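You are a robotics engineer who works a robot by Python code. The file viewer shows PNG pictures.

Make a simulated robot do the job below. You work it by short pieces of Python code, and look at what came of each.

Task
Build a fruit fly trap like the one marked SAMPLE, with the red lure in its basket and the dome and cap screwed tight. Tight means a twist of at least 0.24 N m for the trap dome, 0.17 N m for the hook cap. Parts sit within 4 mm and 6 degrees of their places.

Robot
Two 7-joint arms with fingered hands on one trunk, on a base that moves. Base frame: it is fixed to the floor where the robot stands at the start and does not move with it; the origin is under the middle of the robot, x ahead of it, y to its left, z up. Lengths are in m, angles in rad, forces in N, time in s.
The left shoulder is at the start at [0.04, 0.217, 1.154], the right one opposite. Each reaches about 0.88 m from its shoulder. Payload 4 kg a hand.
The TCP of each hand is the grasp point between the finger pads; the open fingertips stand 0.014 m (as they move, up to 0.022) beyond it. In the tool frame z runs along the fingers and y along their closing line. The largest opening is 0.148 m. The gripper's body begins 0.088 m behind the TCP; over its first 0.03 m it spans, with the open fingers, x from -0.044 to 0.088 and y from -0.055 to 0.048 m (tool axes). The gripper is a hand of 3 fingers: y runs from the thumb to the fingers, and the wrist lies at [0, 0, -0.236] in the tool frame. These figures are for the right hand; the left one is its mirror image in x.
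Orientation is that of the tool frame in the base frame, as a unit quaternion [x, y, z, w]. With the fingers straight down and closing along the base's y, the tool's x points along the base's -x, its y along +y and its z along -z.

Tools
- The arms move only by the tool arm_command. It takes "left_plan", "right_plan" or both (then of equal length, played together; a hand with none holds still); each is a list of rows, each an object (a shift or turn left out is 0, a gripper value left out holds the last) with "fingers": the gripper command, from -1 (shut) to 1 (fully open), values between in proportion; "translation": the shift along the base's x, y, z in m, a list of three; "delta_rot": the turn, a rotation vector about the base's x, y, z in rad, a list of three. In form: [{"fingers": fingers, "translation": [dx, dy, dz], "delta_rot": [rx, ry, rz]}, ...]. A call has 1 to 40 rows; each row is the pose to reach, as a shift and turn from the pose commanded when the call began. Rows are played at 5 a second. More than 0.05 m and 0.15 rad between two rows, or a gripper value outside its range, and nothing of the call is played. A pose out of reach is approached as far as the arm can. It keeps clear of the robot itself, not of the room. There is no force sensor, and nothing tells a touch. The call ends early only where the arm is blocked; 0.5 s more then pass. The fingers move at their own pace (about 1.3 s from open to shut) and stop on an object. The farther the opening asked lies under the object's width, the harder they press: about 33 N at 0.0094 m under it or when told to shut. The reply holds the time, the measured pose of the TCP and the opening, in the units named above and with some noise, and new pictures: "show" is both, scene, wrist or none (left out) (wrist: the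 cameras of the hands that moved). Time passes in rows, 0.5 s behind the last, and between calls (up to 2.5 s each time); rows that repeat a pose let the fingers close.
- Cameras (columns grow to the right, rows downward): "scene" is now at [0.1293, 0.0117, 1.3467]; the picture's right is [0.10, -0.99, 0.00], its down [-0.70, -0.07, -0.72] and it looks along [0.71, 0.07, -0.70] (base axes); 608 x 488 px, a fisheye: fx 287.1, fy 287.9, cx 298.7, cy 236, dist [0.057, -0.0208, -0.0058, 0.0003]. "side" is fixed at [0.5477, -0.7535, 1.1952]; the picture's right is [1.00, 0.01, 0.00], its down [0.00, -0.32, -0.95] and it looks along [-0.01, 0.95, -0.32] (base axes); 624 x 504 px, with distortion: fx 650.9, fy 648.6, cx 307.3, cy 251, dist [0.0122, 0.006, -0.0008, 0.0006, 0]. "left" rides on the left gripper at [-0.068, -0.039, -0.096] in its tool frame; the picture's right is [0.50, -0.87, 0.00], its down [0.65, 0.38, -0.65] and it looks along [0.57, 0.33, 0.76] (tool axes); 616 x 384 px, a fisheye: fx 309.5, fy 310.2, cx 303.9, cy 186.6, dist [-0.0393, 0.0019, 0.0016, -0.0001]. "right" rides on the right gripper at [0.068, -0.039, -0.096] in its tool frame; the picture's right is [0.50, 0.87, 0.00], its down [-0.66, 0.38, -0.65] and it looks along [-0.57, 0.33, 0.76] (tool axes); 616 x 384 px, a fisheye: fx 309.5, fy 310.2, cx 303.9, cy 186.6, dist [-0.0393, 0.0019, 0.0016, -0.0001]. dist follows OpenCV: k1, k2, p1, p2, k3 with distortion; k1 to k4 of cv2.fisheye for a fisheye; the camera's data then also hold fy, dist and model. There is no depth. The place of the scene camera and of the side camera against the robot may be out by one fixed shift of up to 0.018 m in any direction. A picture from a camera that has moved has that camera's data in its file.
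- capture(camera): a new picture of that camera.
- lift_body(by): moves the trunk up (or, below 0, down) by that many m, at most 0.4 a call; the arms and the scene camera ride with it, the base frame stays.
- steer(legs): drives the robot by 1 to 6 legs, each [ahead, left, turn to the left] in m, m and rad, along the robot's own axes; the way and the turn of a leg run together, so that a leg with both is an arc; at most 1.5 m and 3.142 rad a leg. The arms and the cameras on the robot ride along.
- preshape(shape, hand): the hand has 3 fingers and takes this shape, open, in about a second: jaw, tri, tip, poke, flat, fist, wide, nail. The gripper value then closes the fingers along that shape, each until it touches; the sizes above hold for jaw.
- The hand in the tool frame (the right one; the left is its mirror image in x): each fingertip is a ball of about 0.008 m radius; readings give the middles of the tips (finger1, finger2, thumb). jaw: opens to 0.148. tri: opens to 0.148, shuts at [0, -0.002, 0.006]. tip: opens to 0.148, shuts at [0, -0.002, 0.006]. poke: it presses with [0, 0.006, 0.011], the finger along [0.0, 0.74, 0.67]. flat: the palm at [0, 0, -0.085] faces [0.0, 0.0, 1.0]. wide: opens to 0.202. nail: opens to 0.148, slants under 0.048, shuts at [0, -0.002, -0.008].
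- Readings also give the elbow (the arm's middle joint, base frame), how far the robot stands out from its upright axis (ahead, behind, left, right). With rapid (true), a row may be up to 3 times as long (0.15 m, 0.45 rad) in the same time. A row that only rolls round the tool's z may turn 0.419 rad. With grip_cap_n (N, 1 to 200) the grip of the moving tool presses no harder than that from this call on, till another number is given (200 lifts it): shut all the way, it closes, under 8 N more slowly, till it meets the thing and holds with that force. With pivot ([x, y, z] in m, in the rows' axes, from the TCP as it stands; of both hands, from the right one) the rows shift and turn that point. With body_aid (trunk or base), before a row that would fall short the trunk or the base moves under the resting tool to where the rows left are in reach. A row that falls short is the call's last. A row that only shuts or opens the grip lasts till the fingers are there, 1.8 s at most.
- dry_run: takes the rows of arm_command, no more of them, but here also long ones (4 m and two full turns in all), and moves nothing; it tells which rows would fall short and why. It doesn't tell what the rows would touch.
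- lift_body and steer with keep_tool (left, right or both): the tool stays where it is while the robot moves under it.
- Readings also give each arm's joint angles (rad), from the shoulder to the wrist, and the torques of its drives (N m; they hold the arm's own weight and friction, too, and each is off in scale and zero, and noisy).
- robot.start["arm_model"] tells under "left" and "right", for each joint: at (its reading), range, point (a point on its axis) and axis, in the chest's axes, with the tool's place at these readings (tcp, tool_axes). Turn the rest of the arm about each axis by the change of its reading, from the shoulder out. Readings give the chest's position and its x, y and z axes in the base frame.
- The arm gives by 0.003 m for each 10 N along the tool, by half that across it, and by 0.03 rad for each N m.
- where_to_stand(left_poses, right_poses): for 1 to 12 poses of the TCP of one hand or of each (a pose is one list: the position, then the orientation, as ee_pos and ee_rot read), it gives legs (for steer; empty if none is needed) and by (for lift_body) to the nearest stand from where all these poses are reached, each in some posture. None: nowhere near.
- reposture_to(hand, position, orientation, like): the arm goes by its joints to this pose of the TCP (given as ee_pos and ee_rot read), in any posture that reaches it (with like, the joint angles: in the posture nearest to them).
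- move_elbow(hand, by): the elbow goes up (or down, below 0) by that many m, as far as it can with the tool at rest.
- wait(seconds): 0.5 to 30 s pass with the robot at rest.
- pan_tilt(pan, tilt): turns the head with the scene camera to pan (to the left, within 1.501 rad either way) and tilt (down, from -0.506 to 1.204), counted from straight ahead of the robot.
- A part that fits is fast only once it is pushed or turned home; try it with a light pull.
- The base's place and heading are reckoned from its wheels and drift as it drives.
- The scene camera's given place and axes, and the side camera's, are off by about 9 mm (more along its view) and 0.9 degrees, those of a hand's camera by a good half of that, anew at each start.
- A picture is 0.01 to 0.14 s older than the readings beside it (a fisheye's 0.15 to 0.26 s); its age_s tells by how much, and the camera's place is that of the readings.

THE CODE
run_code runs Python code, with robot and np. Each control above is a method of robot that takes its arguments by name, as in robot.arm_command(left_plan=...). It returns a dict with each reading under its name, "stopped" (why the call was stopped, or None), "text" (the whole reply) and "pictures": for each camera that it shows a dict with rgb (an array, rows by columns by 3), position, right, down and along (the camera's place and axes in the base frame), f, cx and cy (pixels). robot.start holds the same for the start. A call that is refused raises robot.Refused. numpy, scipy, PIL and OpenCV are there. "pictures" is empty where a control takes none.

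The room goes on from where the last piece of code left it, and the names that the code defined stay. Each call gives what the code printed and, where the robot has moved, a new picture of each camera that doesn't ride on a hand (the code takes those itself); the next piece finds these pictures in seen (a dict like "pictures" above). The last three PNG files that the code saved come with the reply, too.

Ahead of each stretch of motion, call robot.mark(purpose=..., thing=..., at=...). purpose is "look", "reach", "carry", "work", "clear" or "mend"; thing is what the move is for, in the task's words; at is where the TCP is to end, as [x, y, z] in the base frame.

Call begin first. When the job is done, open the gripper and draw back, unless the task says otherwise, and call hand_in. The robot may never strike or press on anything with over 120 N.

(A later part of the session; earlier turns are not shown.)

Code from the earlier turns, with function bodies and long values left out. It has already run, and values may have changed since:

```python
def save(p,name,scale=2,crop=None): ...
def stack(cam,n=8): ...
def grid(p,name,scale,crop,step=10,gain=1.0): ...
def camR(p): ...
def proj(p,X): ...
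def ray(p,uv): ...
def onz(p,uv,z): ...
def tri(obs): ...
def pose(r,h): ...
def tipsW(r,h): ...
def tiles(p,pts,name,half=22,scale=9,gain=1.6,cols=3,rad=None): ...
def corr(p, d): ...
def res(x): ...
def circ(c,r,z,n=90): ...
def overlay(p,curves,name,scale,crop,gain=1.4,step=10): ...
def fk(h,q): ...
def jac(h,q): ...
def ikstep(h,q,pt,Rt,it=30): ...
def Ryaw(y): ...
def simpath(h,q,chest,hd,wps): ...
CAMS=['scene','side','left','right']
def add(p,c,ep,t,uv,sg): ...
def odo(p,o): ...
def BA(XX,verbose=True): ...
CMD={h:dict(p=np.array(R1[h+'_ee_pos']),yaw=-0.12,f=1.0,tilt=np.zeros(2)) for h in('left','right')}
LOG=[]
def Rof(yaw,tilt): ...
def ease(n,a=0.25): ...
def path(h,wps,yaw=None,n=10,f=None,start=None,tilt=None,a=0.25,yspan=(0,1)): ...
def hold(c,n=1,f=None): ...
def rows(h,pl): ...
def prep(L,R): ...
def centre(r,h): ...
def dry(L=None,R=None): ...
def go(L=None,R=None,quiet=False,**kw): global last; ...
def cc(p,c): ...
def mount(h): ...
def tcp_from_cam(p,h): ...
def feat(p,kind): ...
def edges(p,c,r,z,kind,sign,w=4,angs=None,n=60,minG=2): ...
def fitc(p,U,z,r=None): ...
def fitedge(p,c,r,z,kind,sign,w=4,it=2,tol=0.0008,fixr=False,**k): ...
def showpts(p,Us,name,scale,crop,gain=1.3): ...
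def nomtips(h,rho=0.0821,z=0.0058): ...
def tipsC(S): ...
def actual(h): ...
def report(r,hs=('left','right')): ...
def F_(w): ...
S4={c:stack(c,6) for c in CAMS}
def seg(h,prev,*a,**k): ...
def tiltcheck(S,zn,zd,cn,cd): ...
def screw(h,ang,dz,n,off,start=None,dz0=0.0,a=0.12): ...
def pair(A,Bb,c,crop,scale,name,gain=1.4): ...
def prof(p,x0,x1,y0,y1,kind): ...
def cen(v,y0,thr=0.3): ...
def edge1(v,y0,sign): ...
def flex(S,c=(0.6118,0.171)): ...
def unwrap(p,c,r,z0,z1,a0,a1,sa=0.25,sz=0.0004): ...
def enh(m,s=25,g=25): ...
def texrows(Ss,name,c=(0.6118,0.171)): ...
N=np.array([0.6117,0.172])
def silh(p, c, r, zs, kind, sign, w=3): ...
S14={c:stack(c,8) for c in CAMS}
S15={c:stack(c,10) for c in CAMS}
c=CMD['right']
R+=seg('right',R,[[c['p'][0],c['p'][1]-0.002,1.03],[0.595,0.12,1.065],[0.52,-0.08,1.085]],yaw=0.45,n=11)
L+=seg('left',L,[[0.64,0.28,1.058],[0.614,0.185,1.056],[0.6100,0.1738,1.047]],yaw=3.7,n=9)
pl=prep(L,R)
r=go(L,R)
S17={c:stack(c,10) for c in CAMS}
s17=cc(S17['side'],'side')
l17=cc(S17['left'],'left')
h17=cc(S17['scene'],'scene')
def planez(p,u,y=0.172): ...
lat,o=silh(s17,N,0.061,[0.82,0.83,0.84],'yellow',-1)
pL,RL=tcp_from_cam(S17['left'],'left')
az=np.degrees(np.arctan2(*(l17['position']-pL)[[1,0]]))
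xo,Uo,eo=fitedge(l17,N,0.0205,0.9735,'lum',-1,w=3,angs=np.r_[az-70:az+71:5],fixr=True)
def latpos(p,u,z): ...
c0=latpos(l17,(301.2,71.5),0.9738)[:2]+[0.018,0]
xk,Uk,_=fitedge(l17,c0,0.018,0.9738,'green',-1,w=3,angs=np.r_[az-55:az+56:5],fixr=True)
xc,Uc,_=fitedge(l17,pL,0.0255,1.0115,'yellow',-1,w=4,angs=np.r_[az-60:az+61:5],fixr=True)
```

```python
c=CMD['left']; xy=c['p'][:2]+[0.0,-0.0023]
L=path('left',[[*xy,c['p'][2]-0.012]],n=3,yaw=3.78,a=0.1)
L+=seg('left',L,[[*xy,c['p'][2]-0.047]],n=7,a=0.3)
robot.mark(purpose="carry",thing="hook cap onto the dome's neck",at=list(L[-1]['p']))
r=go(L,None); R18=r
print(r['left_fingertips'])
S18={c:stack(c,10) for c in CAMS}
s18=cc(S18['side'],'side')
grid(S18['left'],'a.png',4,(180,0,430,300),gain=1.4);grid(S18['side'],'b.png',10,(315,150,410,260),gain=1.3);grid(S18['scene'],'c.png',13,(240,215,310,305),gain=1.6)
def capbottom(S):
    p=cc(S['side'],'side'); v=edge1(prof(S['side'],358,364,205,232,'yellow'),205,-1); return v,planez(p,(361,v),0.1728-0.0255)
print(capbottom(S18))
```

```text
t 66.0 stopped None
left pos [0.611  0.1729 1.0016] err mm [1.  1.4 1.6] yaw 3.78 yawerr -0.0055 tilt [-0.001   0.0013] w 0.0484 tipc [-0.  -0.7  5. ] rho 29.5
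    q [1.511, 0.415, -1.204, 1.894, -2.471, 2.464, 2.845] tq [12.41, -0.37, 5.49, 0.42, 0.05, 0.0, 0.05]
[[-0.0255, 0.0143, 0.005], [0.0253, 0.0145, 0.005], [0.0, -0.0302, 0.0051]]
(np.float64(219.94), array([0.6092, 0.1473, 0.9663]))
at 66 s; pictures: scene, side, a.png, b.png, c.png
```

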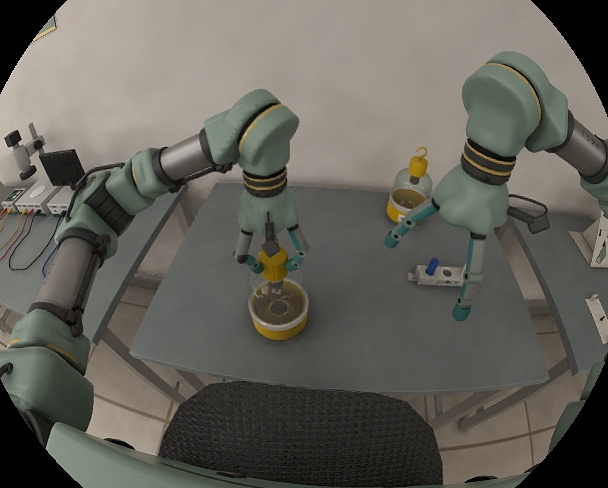

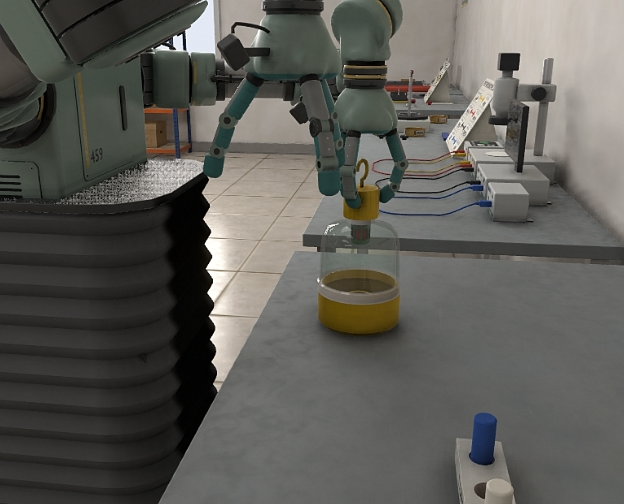

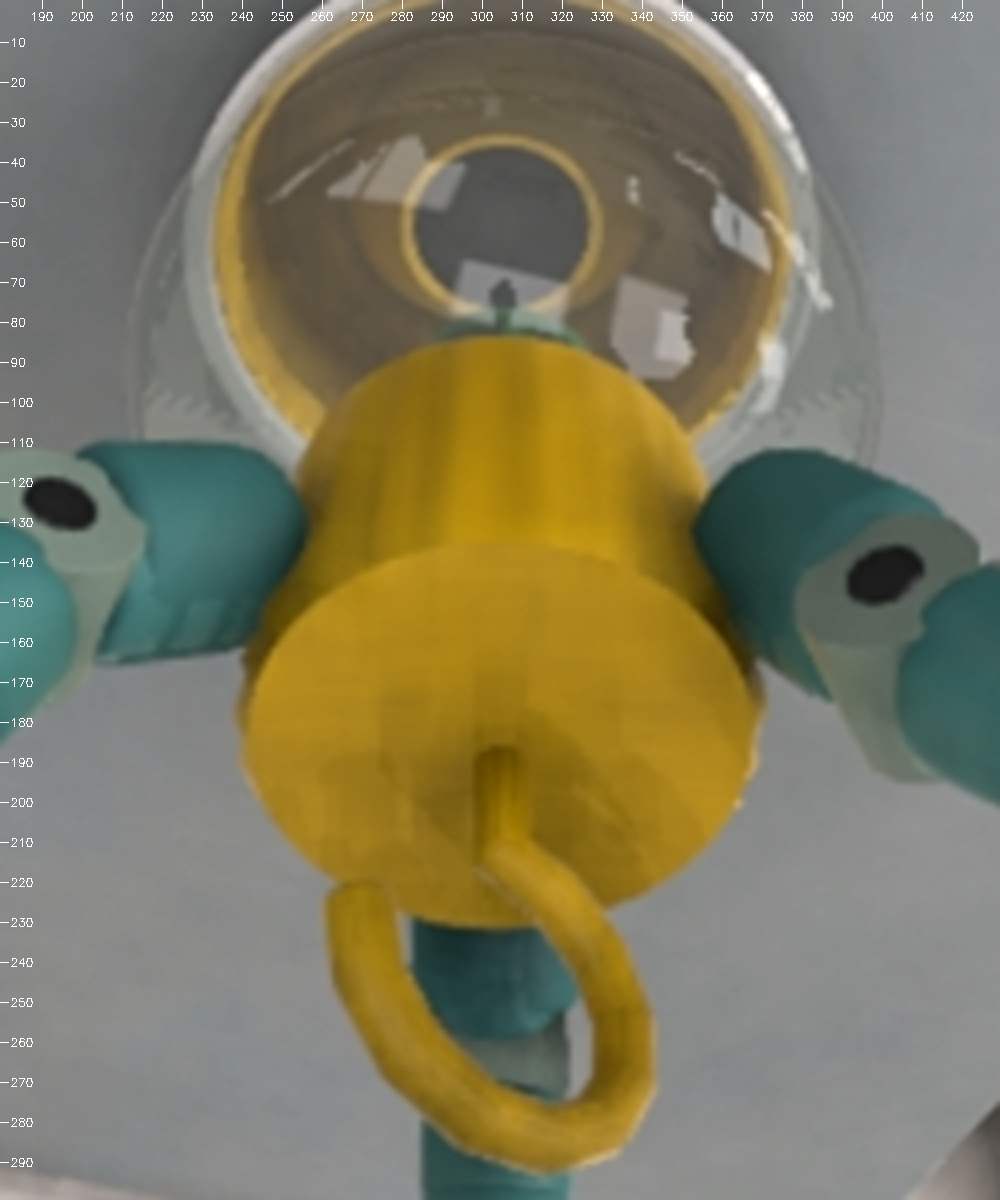

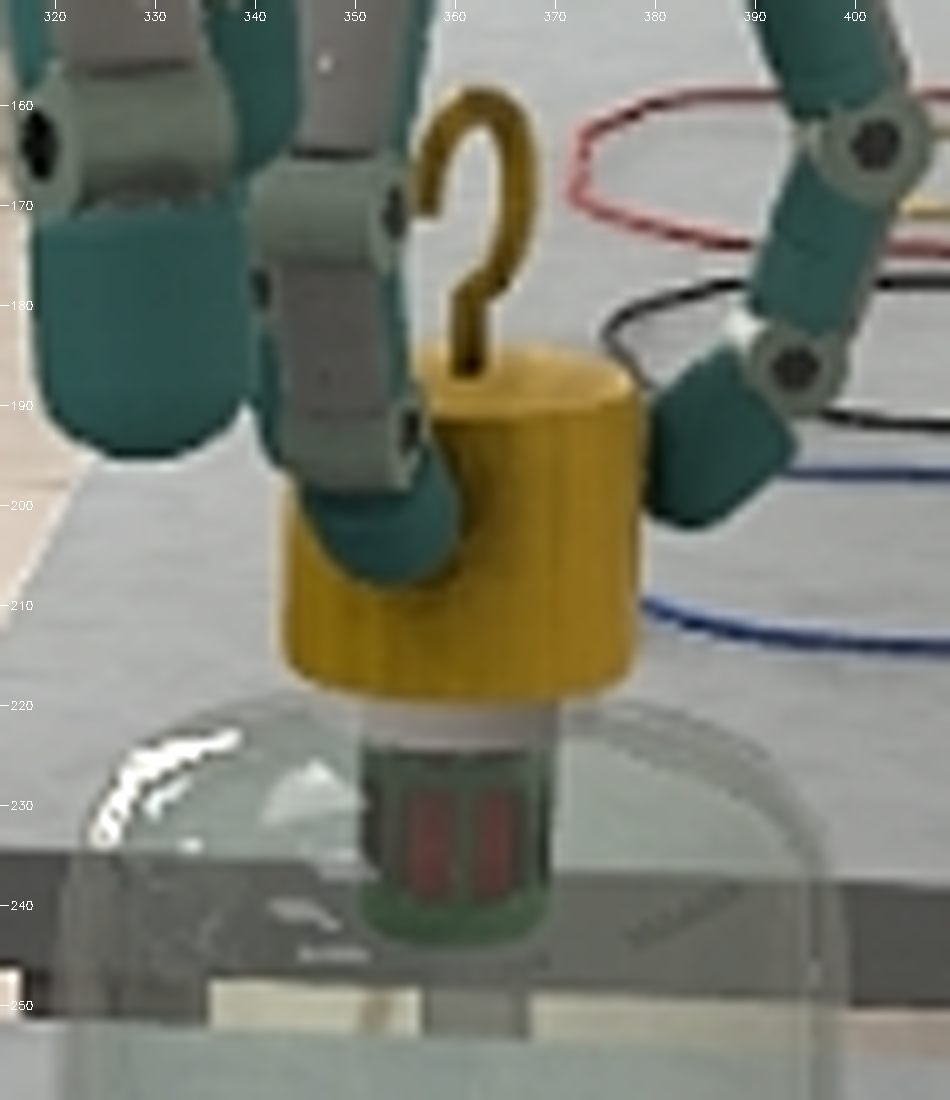

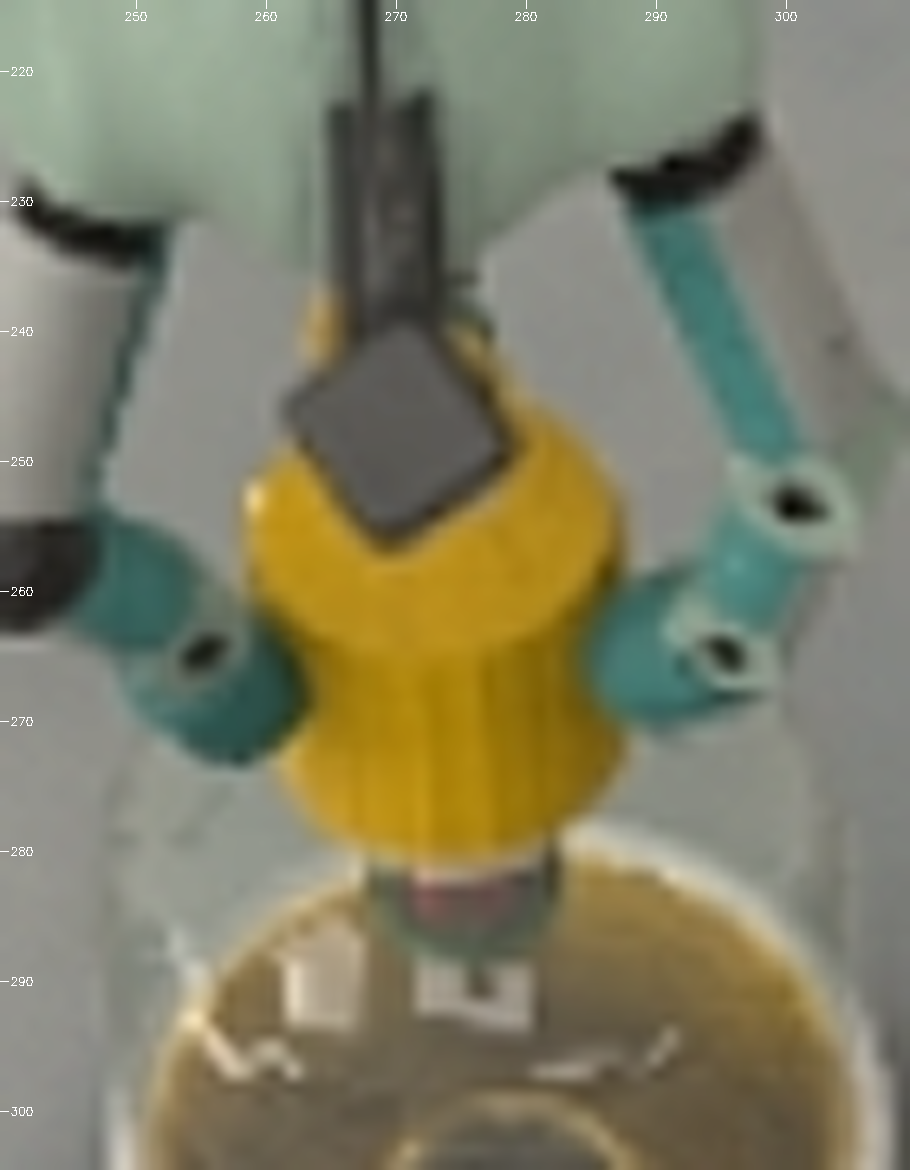

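```python
OFFC=(0.0,-0.0006)
L=screw('left',4.0,-0.0035,31,OFFC,dz0=-0.006)
robot.mark(purpose="work",thing="screw the hook cap onto the dome",at=list(L[-1]['p']))
r=go(L,None); R19=r
print(r['left_fingertips'])
S19={c:stack(c,16 if c in('side','right') else 8) for c in CAMS}
grid(S19['left'],'a.png',4,(180,0,430,300),gain=1.4);pair(S18,S19,'side',(310,150,410,340),7,'b.png');save(S19['right'],'c.png',2)
print(capbottom(S19))
```

```text
t 72.6 stopped None
left pos [0.6098 0.1726 0.9982] err mm [0.  0.  7.7] yaw -0.22 yawerr 0.0024 tilt [-0.008 -0.001] w 0.0494 tipc [-0.1 -0.8  3.9] rho 29.4
    q [1.857, 0.459, -1.688, 1.895, -1.89, 1.803, -0.819] tq [8.18, -2.12, 1.7, -0.23, 0.09, -0.53, -0.1]
[[-0.0248, 0.0151, 0.0035], [0.0251, 0.0143, 0.0045], [-0.0002, -0.0302, 0.0037]]
(np.float64(221.54), array([0.6093, 0.1473, 0.964 ]))
at 73 s; pictures: scene, side, a.png, b.png, c.png
```

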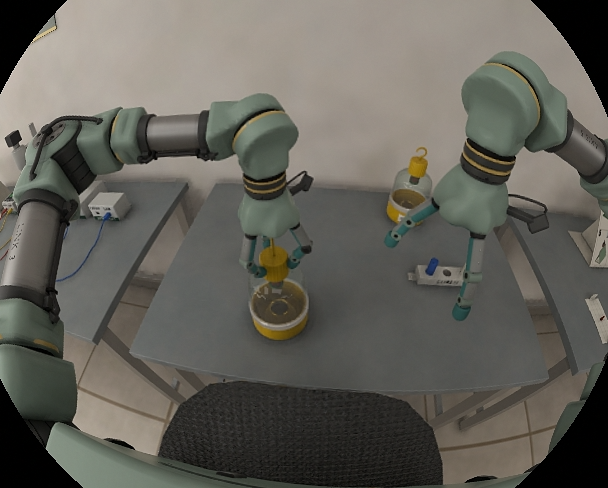

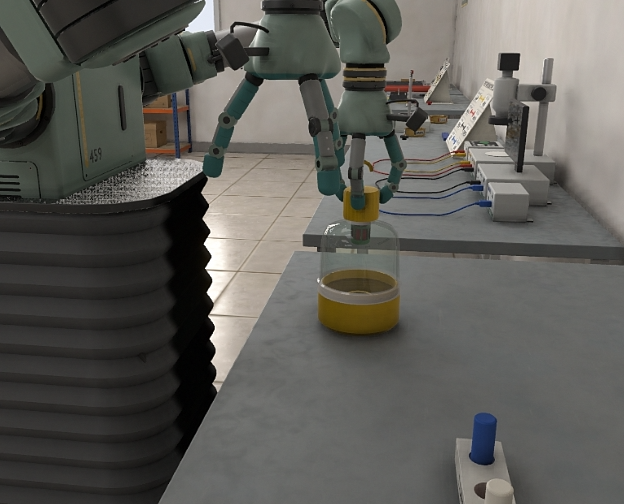

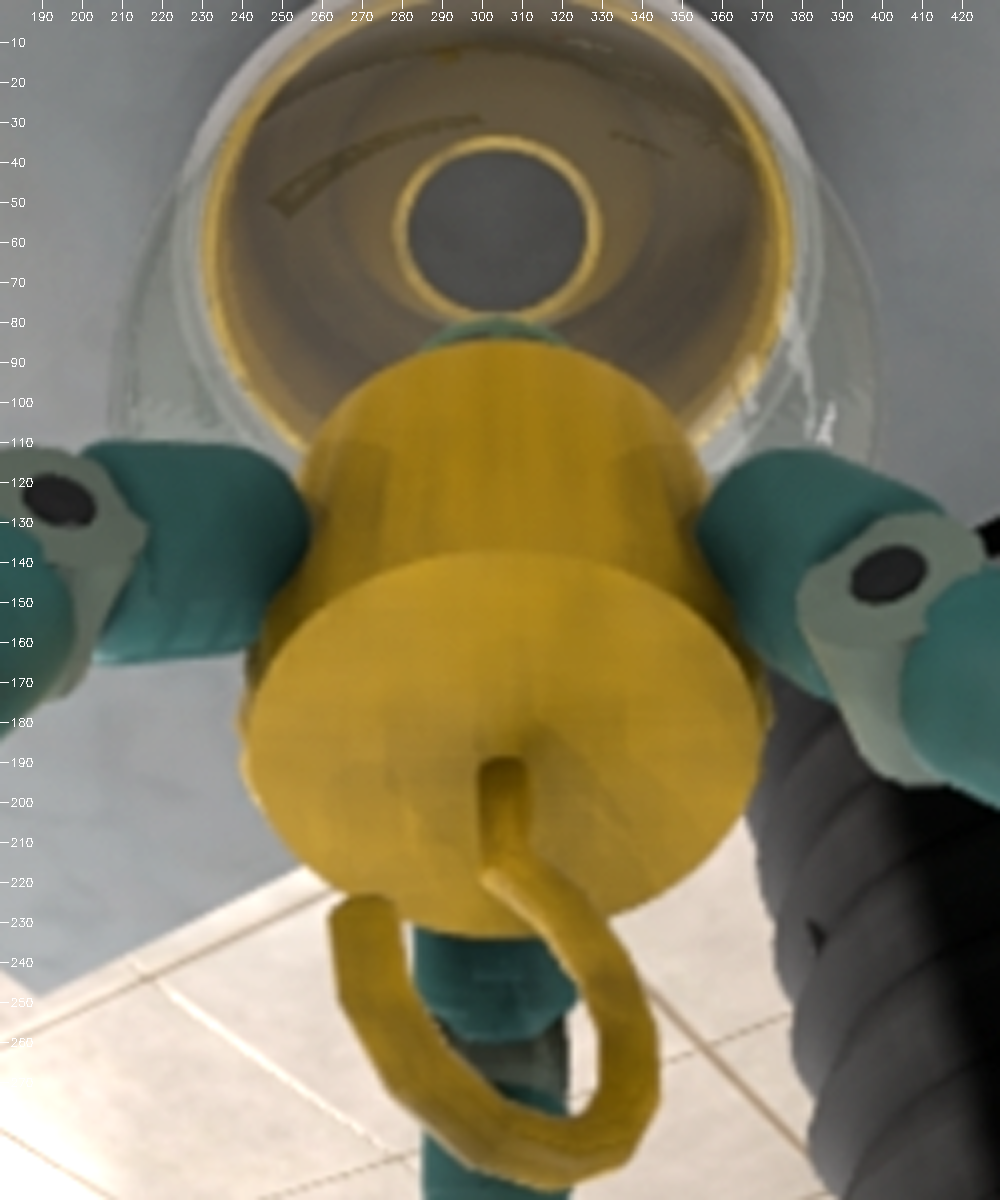

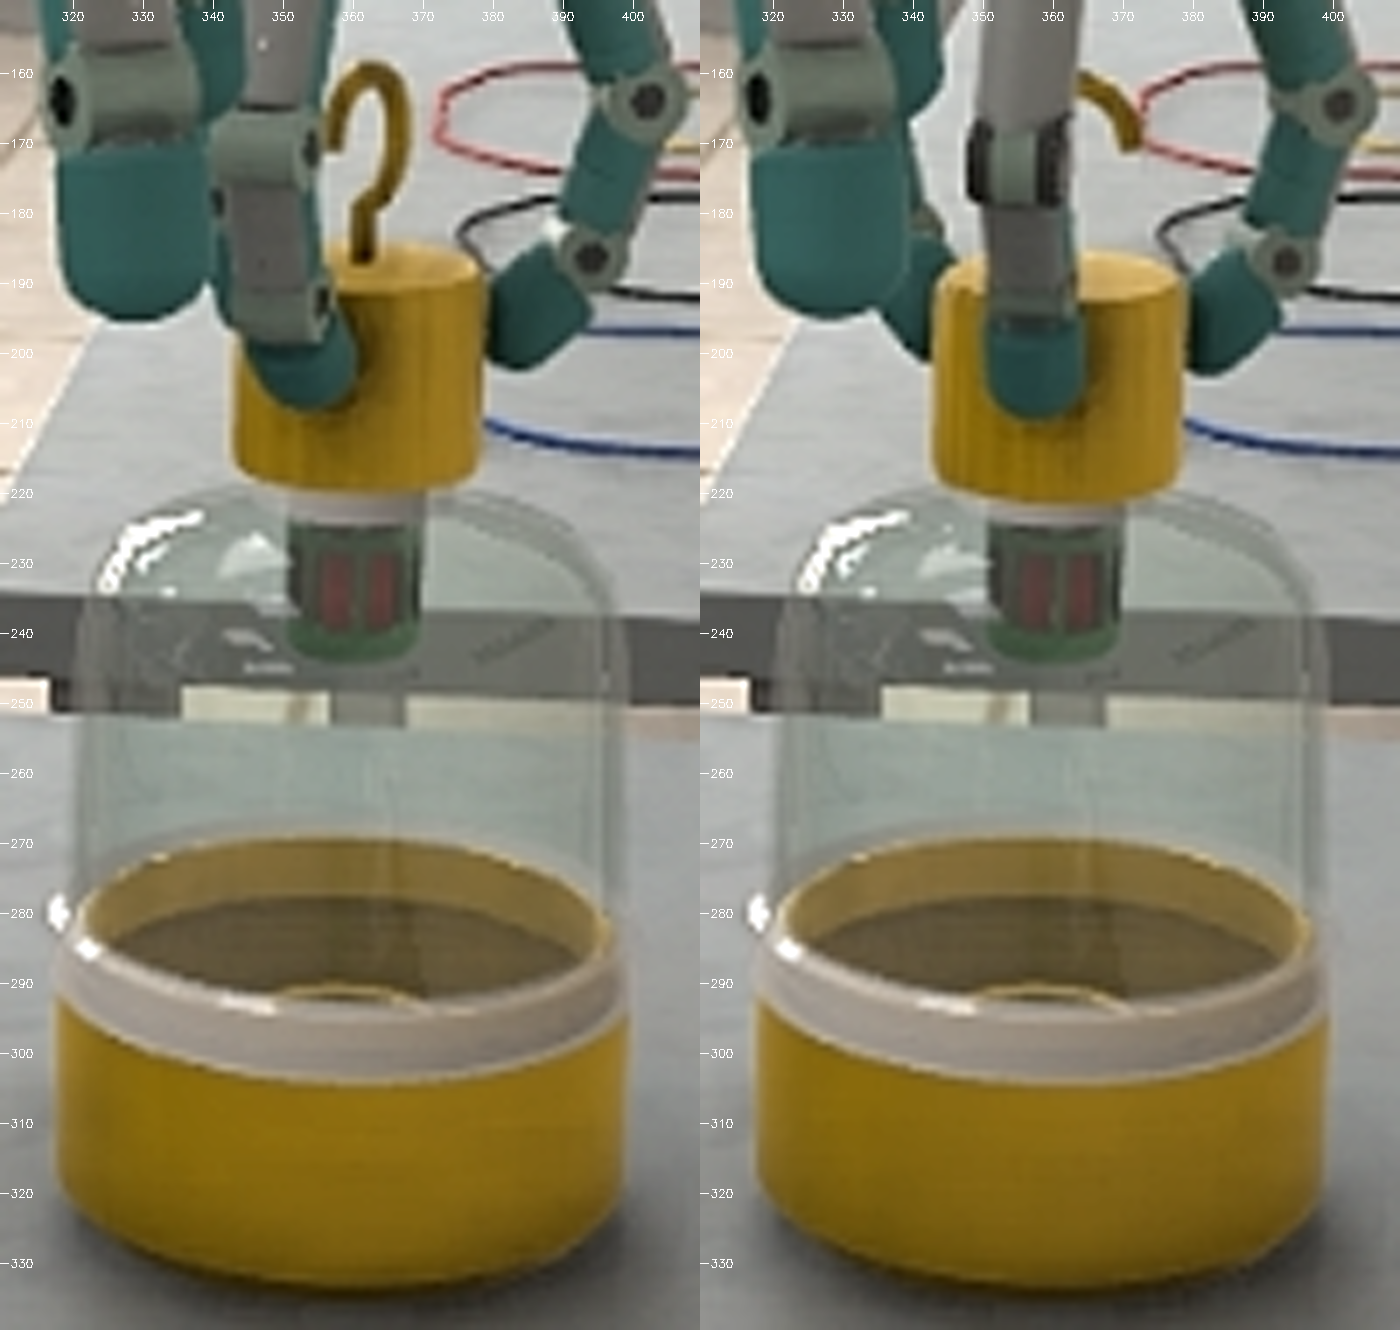

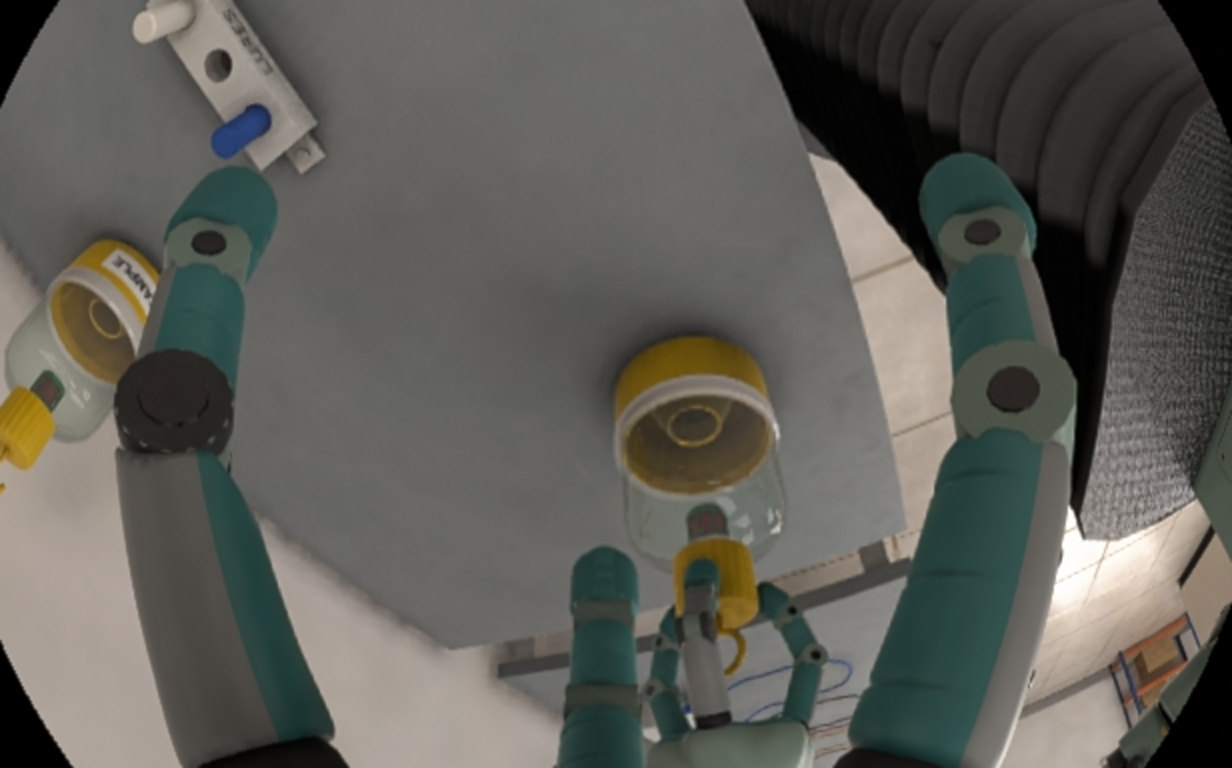

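```python
L=screw('left',1.5,-0.0008,13,OFFC,dz0=-0.004,a=0.18)
robot.mark(purpose="work",thing="screw the hook cap tight",at=list(L[-1]['p']))
r=go(L,None); R20=r
print(r['left_fingertips'],r['left_ee_rot'])
S20={c:stack(c,16 if c in('side','right') else 8) for c in CAMS}
pair(S19,S20,'left',(200,0,410,300),3.5,'a.png');pair(S19,S20,'side',(325,150,400,255),10,'b.png');pair(S19,S20,'right',(300,160,400,340),7,'c.png')
print(capbottom(S20))
```

```text
t 75.7 stopped None
left pos [0.6107 0.1727 0.9971] err mm [ 0.5  0.8 11.4] yaw -1.72 yawerr 0.0026 tilt [ 0.0031 -0.001 ] w 0.0499 tipc [ 0.7 -0.4  3.7] rho 29.8
    q [1.943, 0.436, -1.81, 1.887, -1.782, 1.679, -2.292] tq [5.89, -4.42, 0.0, 0.74, 0.0, -0.65, -0.12]
[[-0.0248, 0.0151, 0.0035], [0.0264, 0.0148, 0.004], [-0.0002, -0.0302, 0.0037]] [0.757, 0.653, 0.001, -0.001]
(np.float64(221.98), array([0.6093, 0.1473, 0.9634]))
at 76 s; pictures: scene, side, a.png, b.png, c.png
```

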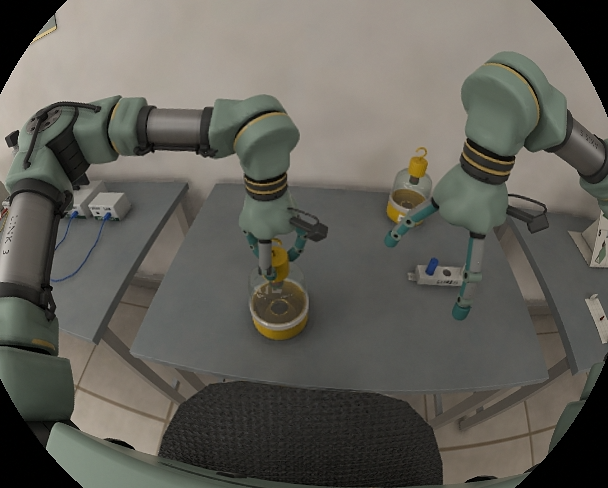

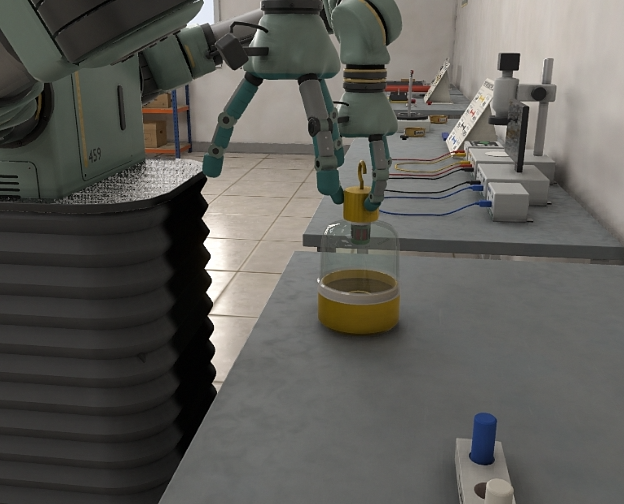

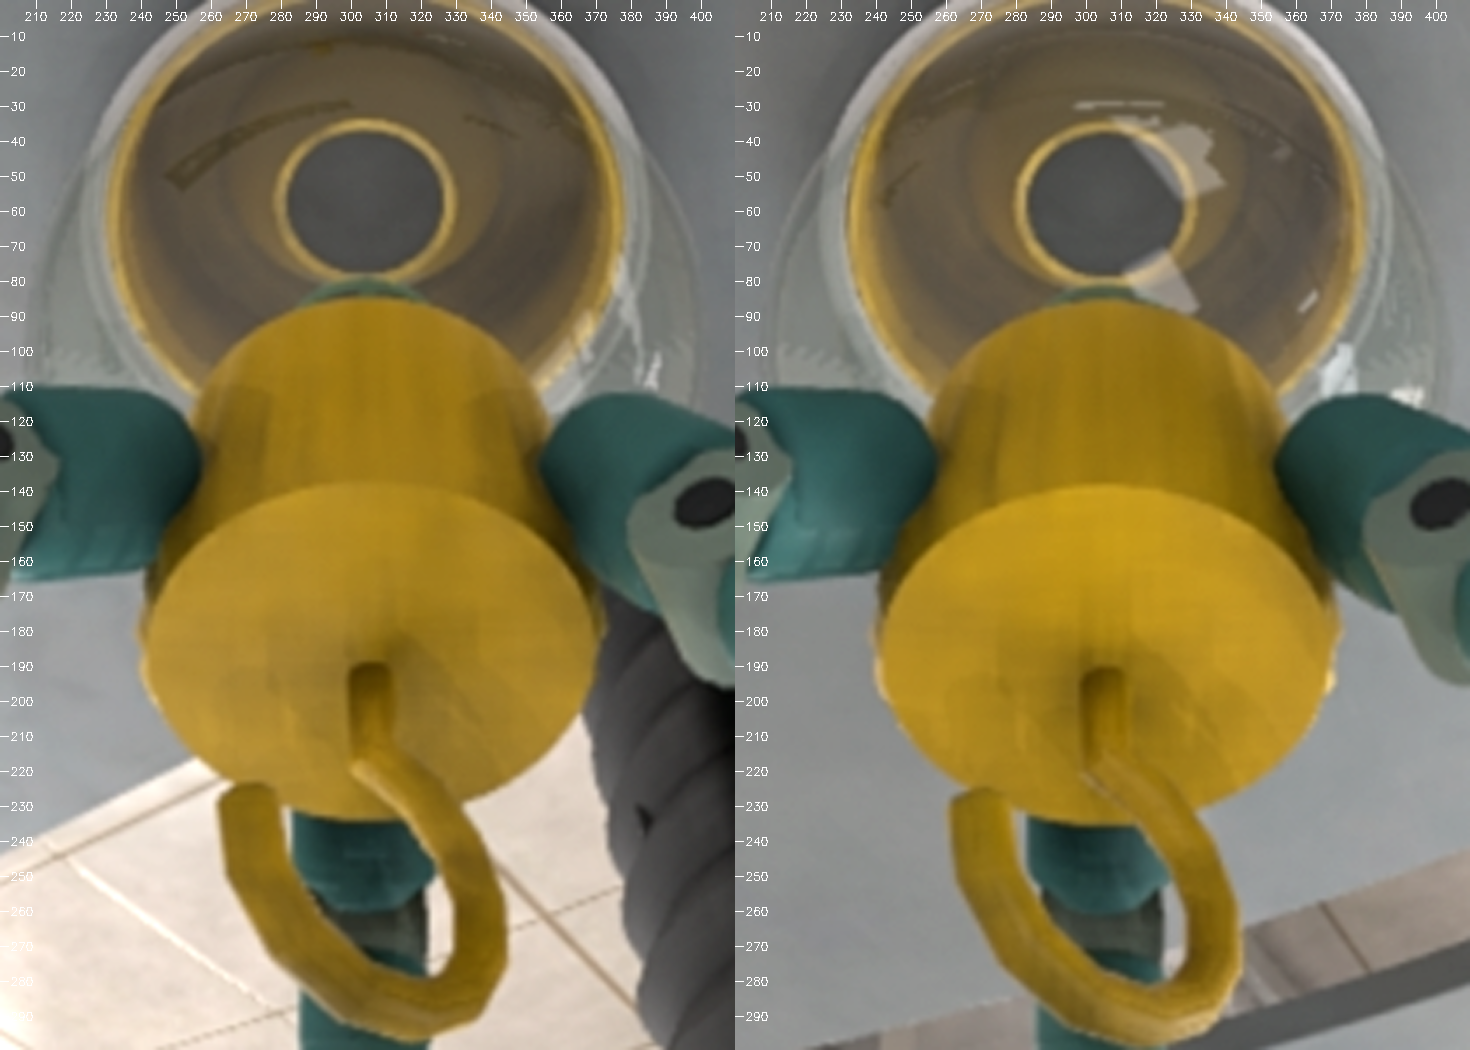

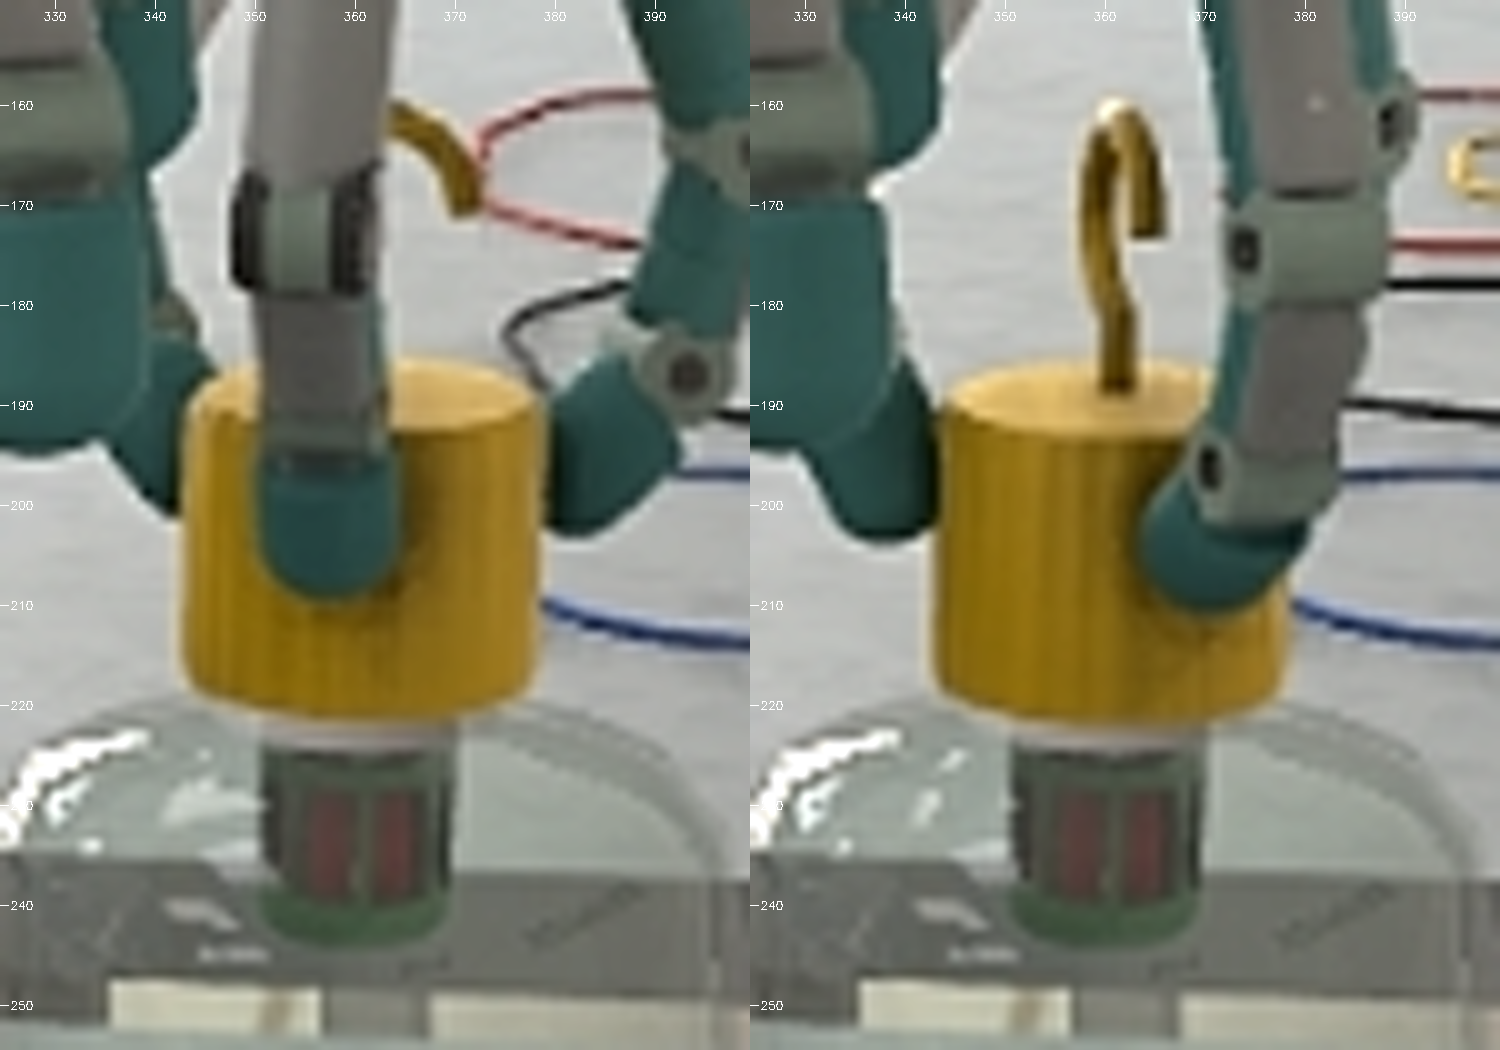

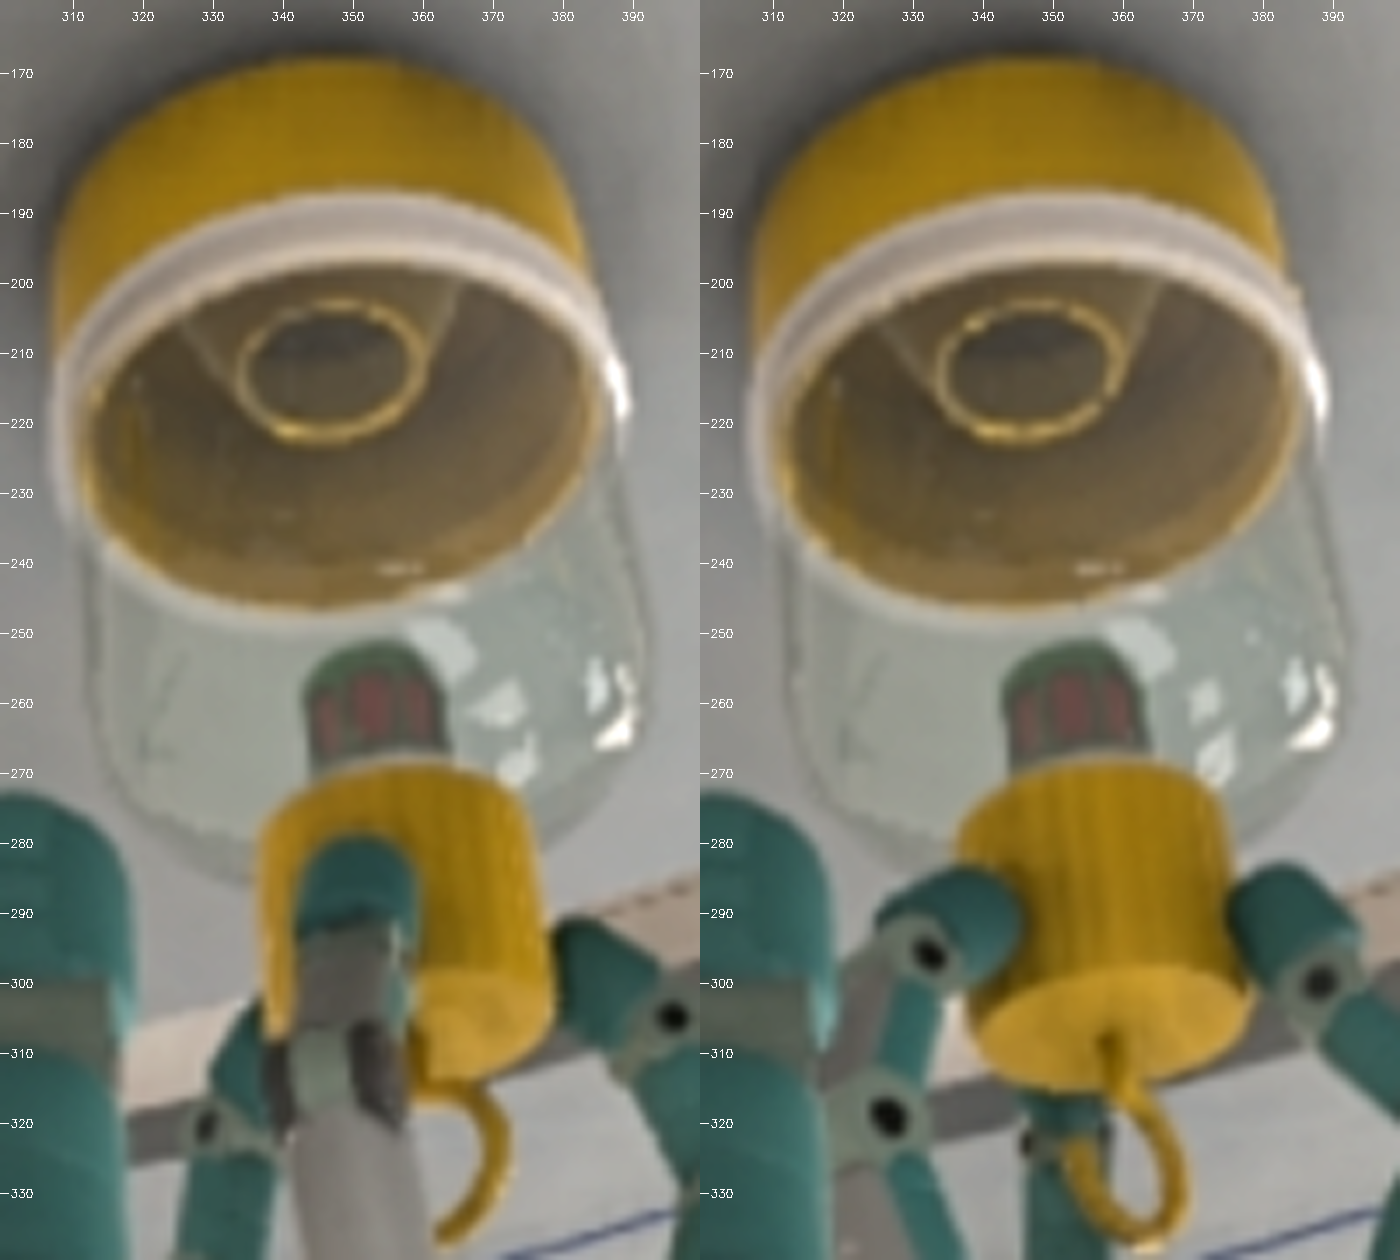

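```python
h20=cc(S20['scene'],'scene'); r20=cc(S20['right'],'right'); r4=cc(S4['right'],'right'); h15=cc(S15['scene'],'scene'); h14=cc(S14['scene'],'scene')
print(tri([(h14,np.array((419.9,159.5))),(r4,np.array((593,320)))]))
SM=tri([(h14,np.array((419.9,159.5))),(r4,np.array((593,320)))])[0]
def model(c,zc): return [circ(c,0.0615,0.8515),circ(c,0.0255,zc,40),circ(c,0.0255,zc+0.042,40),circ(c,0.0135,0.927,30)]
overlay(r4,model(SM,0.9634),'a.png',9,(520,180,616,355))
overlay(h14,model(SM,0.9634),'b.png',14,(380,140,442,232))
overlay(r20,model((0.6105,0.1728),0.9634),'c.png',8,(300,160,400,340));
```

```text
(array([ 0.9611, -0.2151,  1.0052]), [array([-1.5, -0.8]), array([-2.9,  1.4])])
at 76 s; pictures: a.png, b.png, c.png
```

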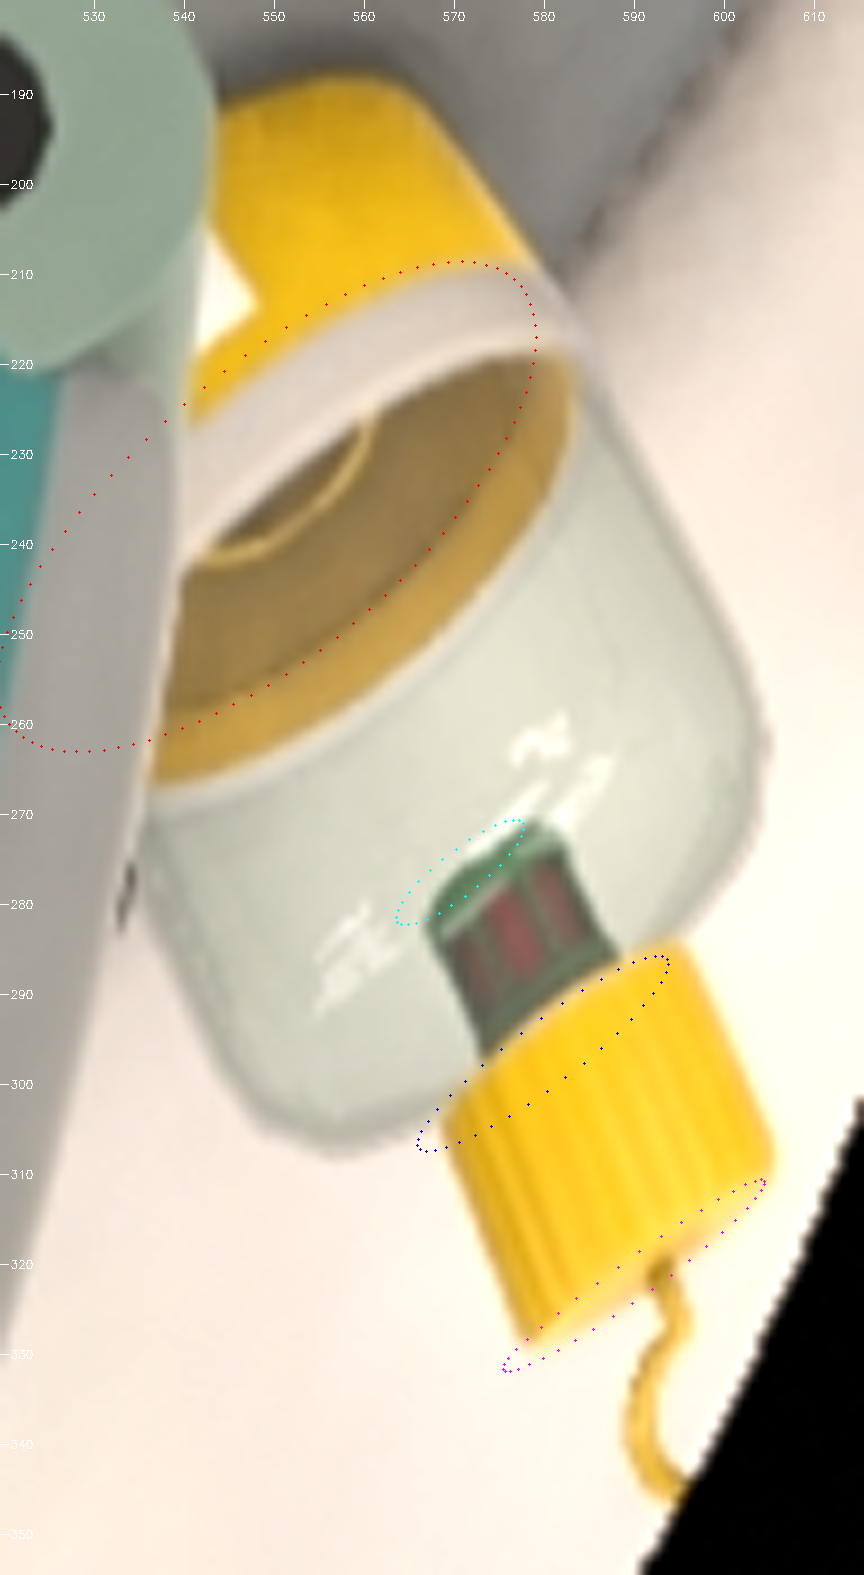

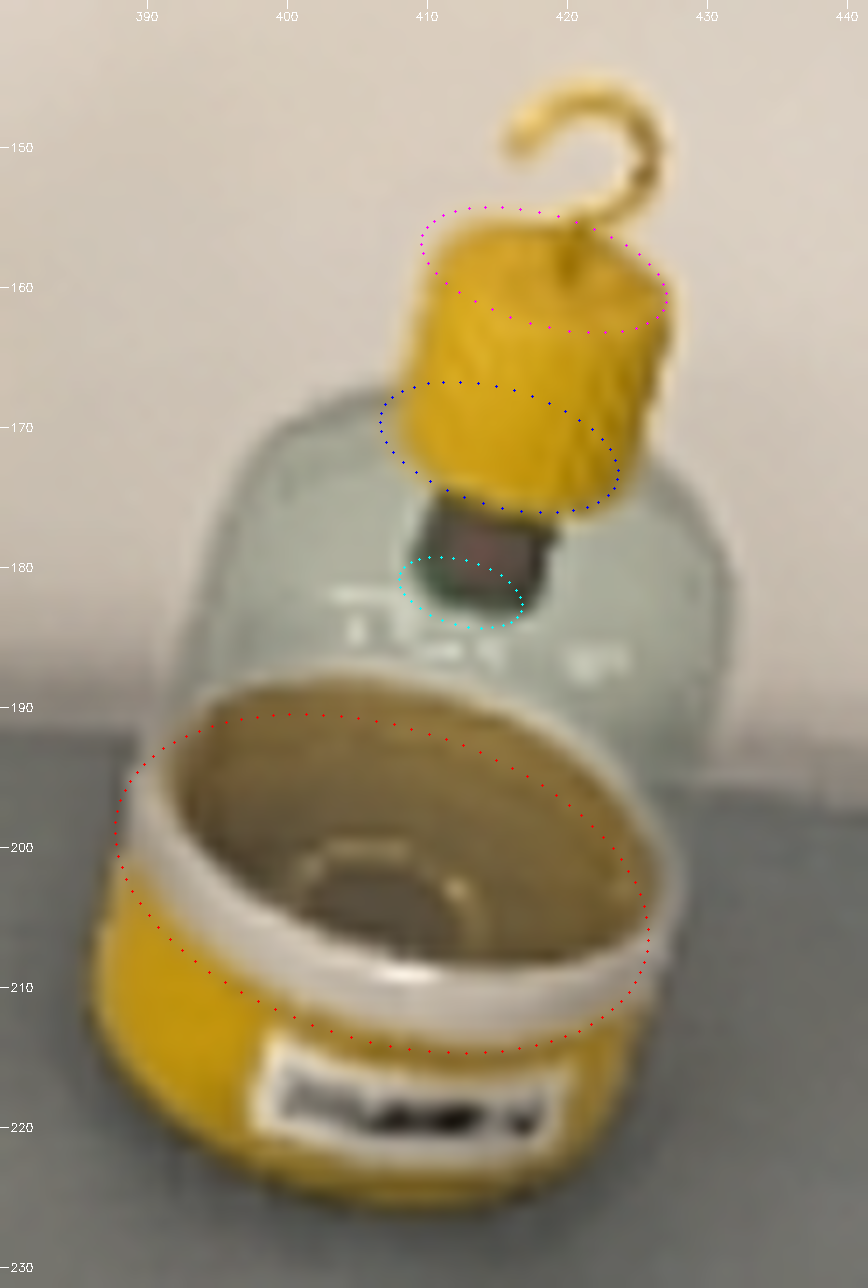

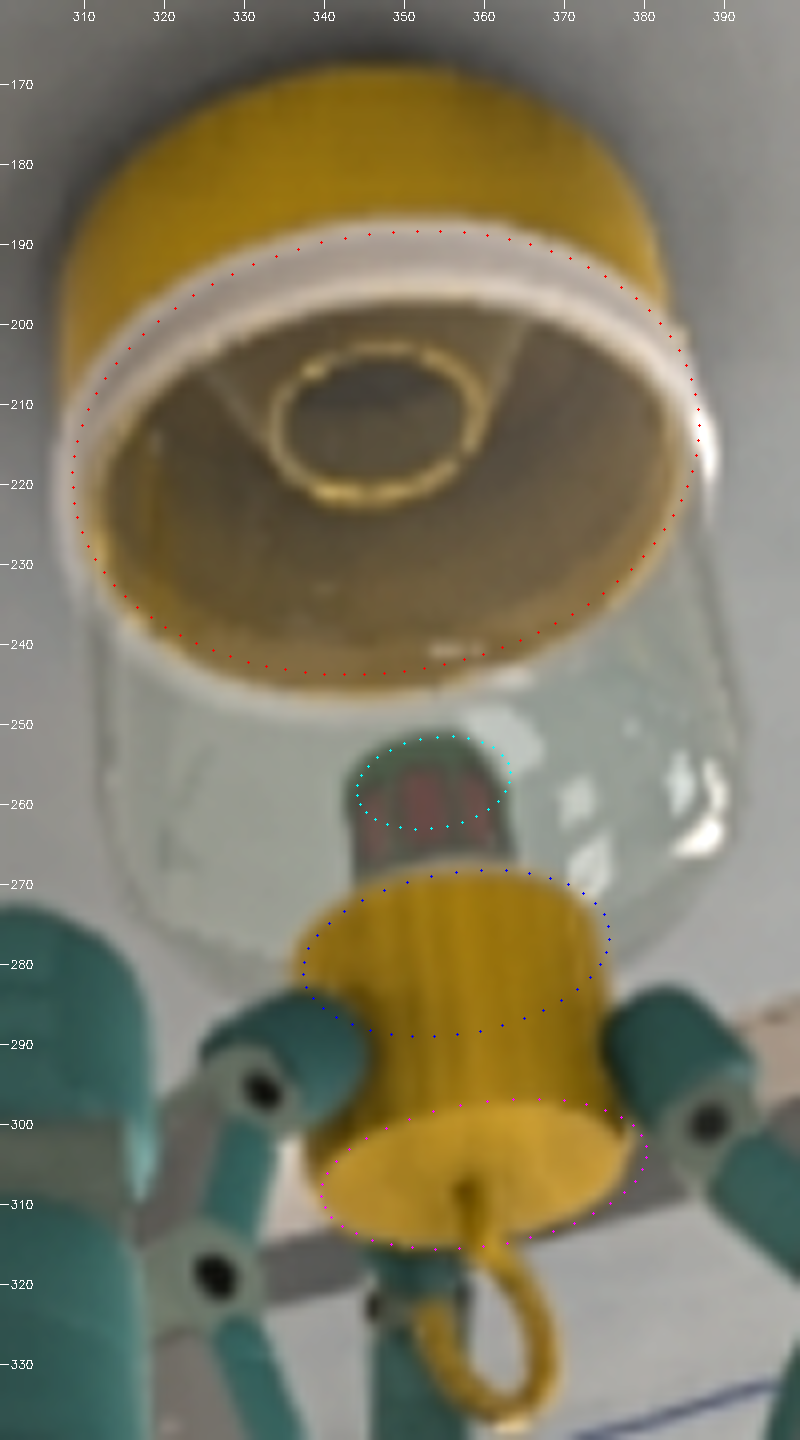

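```python
for n_,S in (('18',S18),('19',S19),('20',S20)):
    p=S['side']
    cb=[edge1(prof(p,x,x+4,212,226,'yellow'),212,-1) for x in (346,352,359,366,372)]
    print(n_,'cap bottom',np.round(cb,2),'mean',round(np.mean(cb),2),'basket bottom',edge1(prof(p,357,363,238,250,'green'),238,-1),'neck edge',edge1(prof(p,355,366,222,229,'lum'),222,-1),'skirt',edge1(prof(p,355,367,297,310,'lum'),297,-1))
    p=S['right']
    print('   right cam: cap',edge1(prof(p,354,361,262,276,'yellow'),262,1),'basket',edge1(prof(p,350,356,247,256,'green'),247,1))
print([ (r['time'],r['left_joint torques'][6]) for r,c in LOG])
```

```text
18 cap bottom [218.16 219.46 219.96 219.7  218.74] mean 219.2 basket bottom 244.18 neck edge 224.56 skirt 304.52
   right cam: cap 272.18 basket 251.72
19 cap bottom [219.58 220.82 221.56 221.44 220.1 ] mean 220.7 basket bottom 244.14 neck edge 224.62 skirt 304.6
   right cam: cap 268.96 basket 251.02
20 cap bottom [220.1  221.44 222.   221.8  220.58] mean 221.18 basket bottom 244.12 neck edge 224.64 skirt 304.58
   right cam: cap 268.64 basket 251.16
[(6.6, -0.09), (10.1, -0.05), (13.6, 0.04), (19.4, 0.01), (21.6, 0.05), (27.6, 0.0), (30.2, 0.01), (31.3, 0.04), (33.2, -0.05), (34.5, -0.04), (41.8, -0.09), (44.4, 0.05), (50.5, 0.01), (56.1, -0.1), (58.4, 0.02), (63.8, 0.01), (66.0, 0.05), (72.6, -0.1), (75.7, -0.12)]
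at 76 s; pictures: none, as the robot has not moved
```

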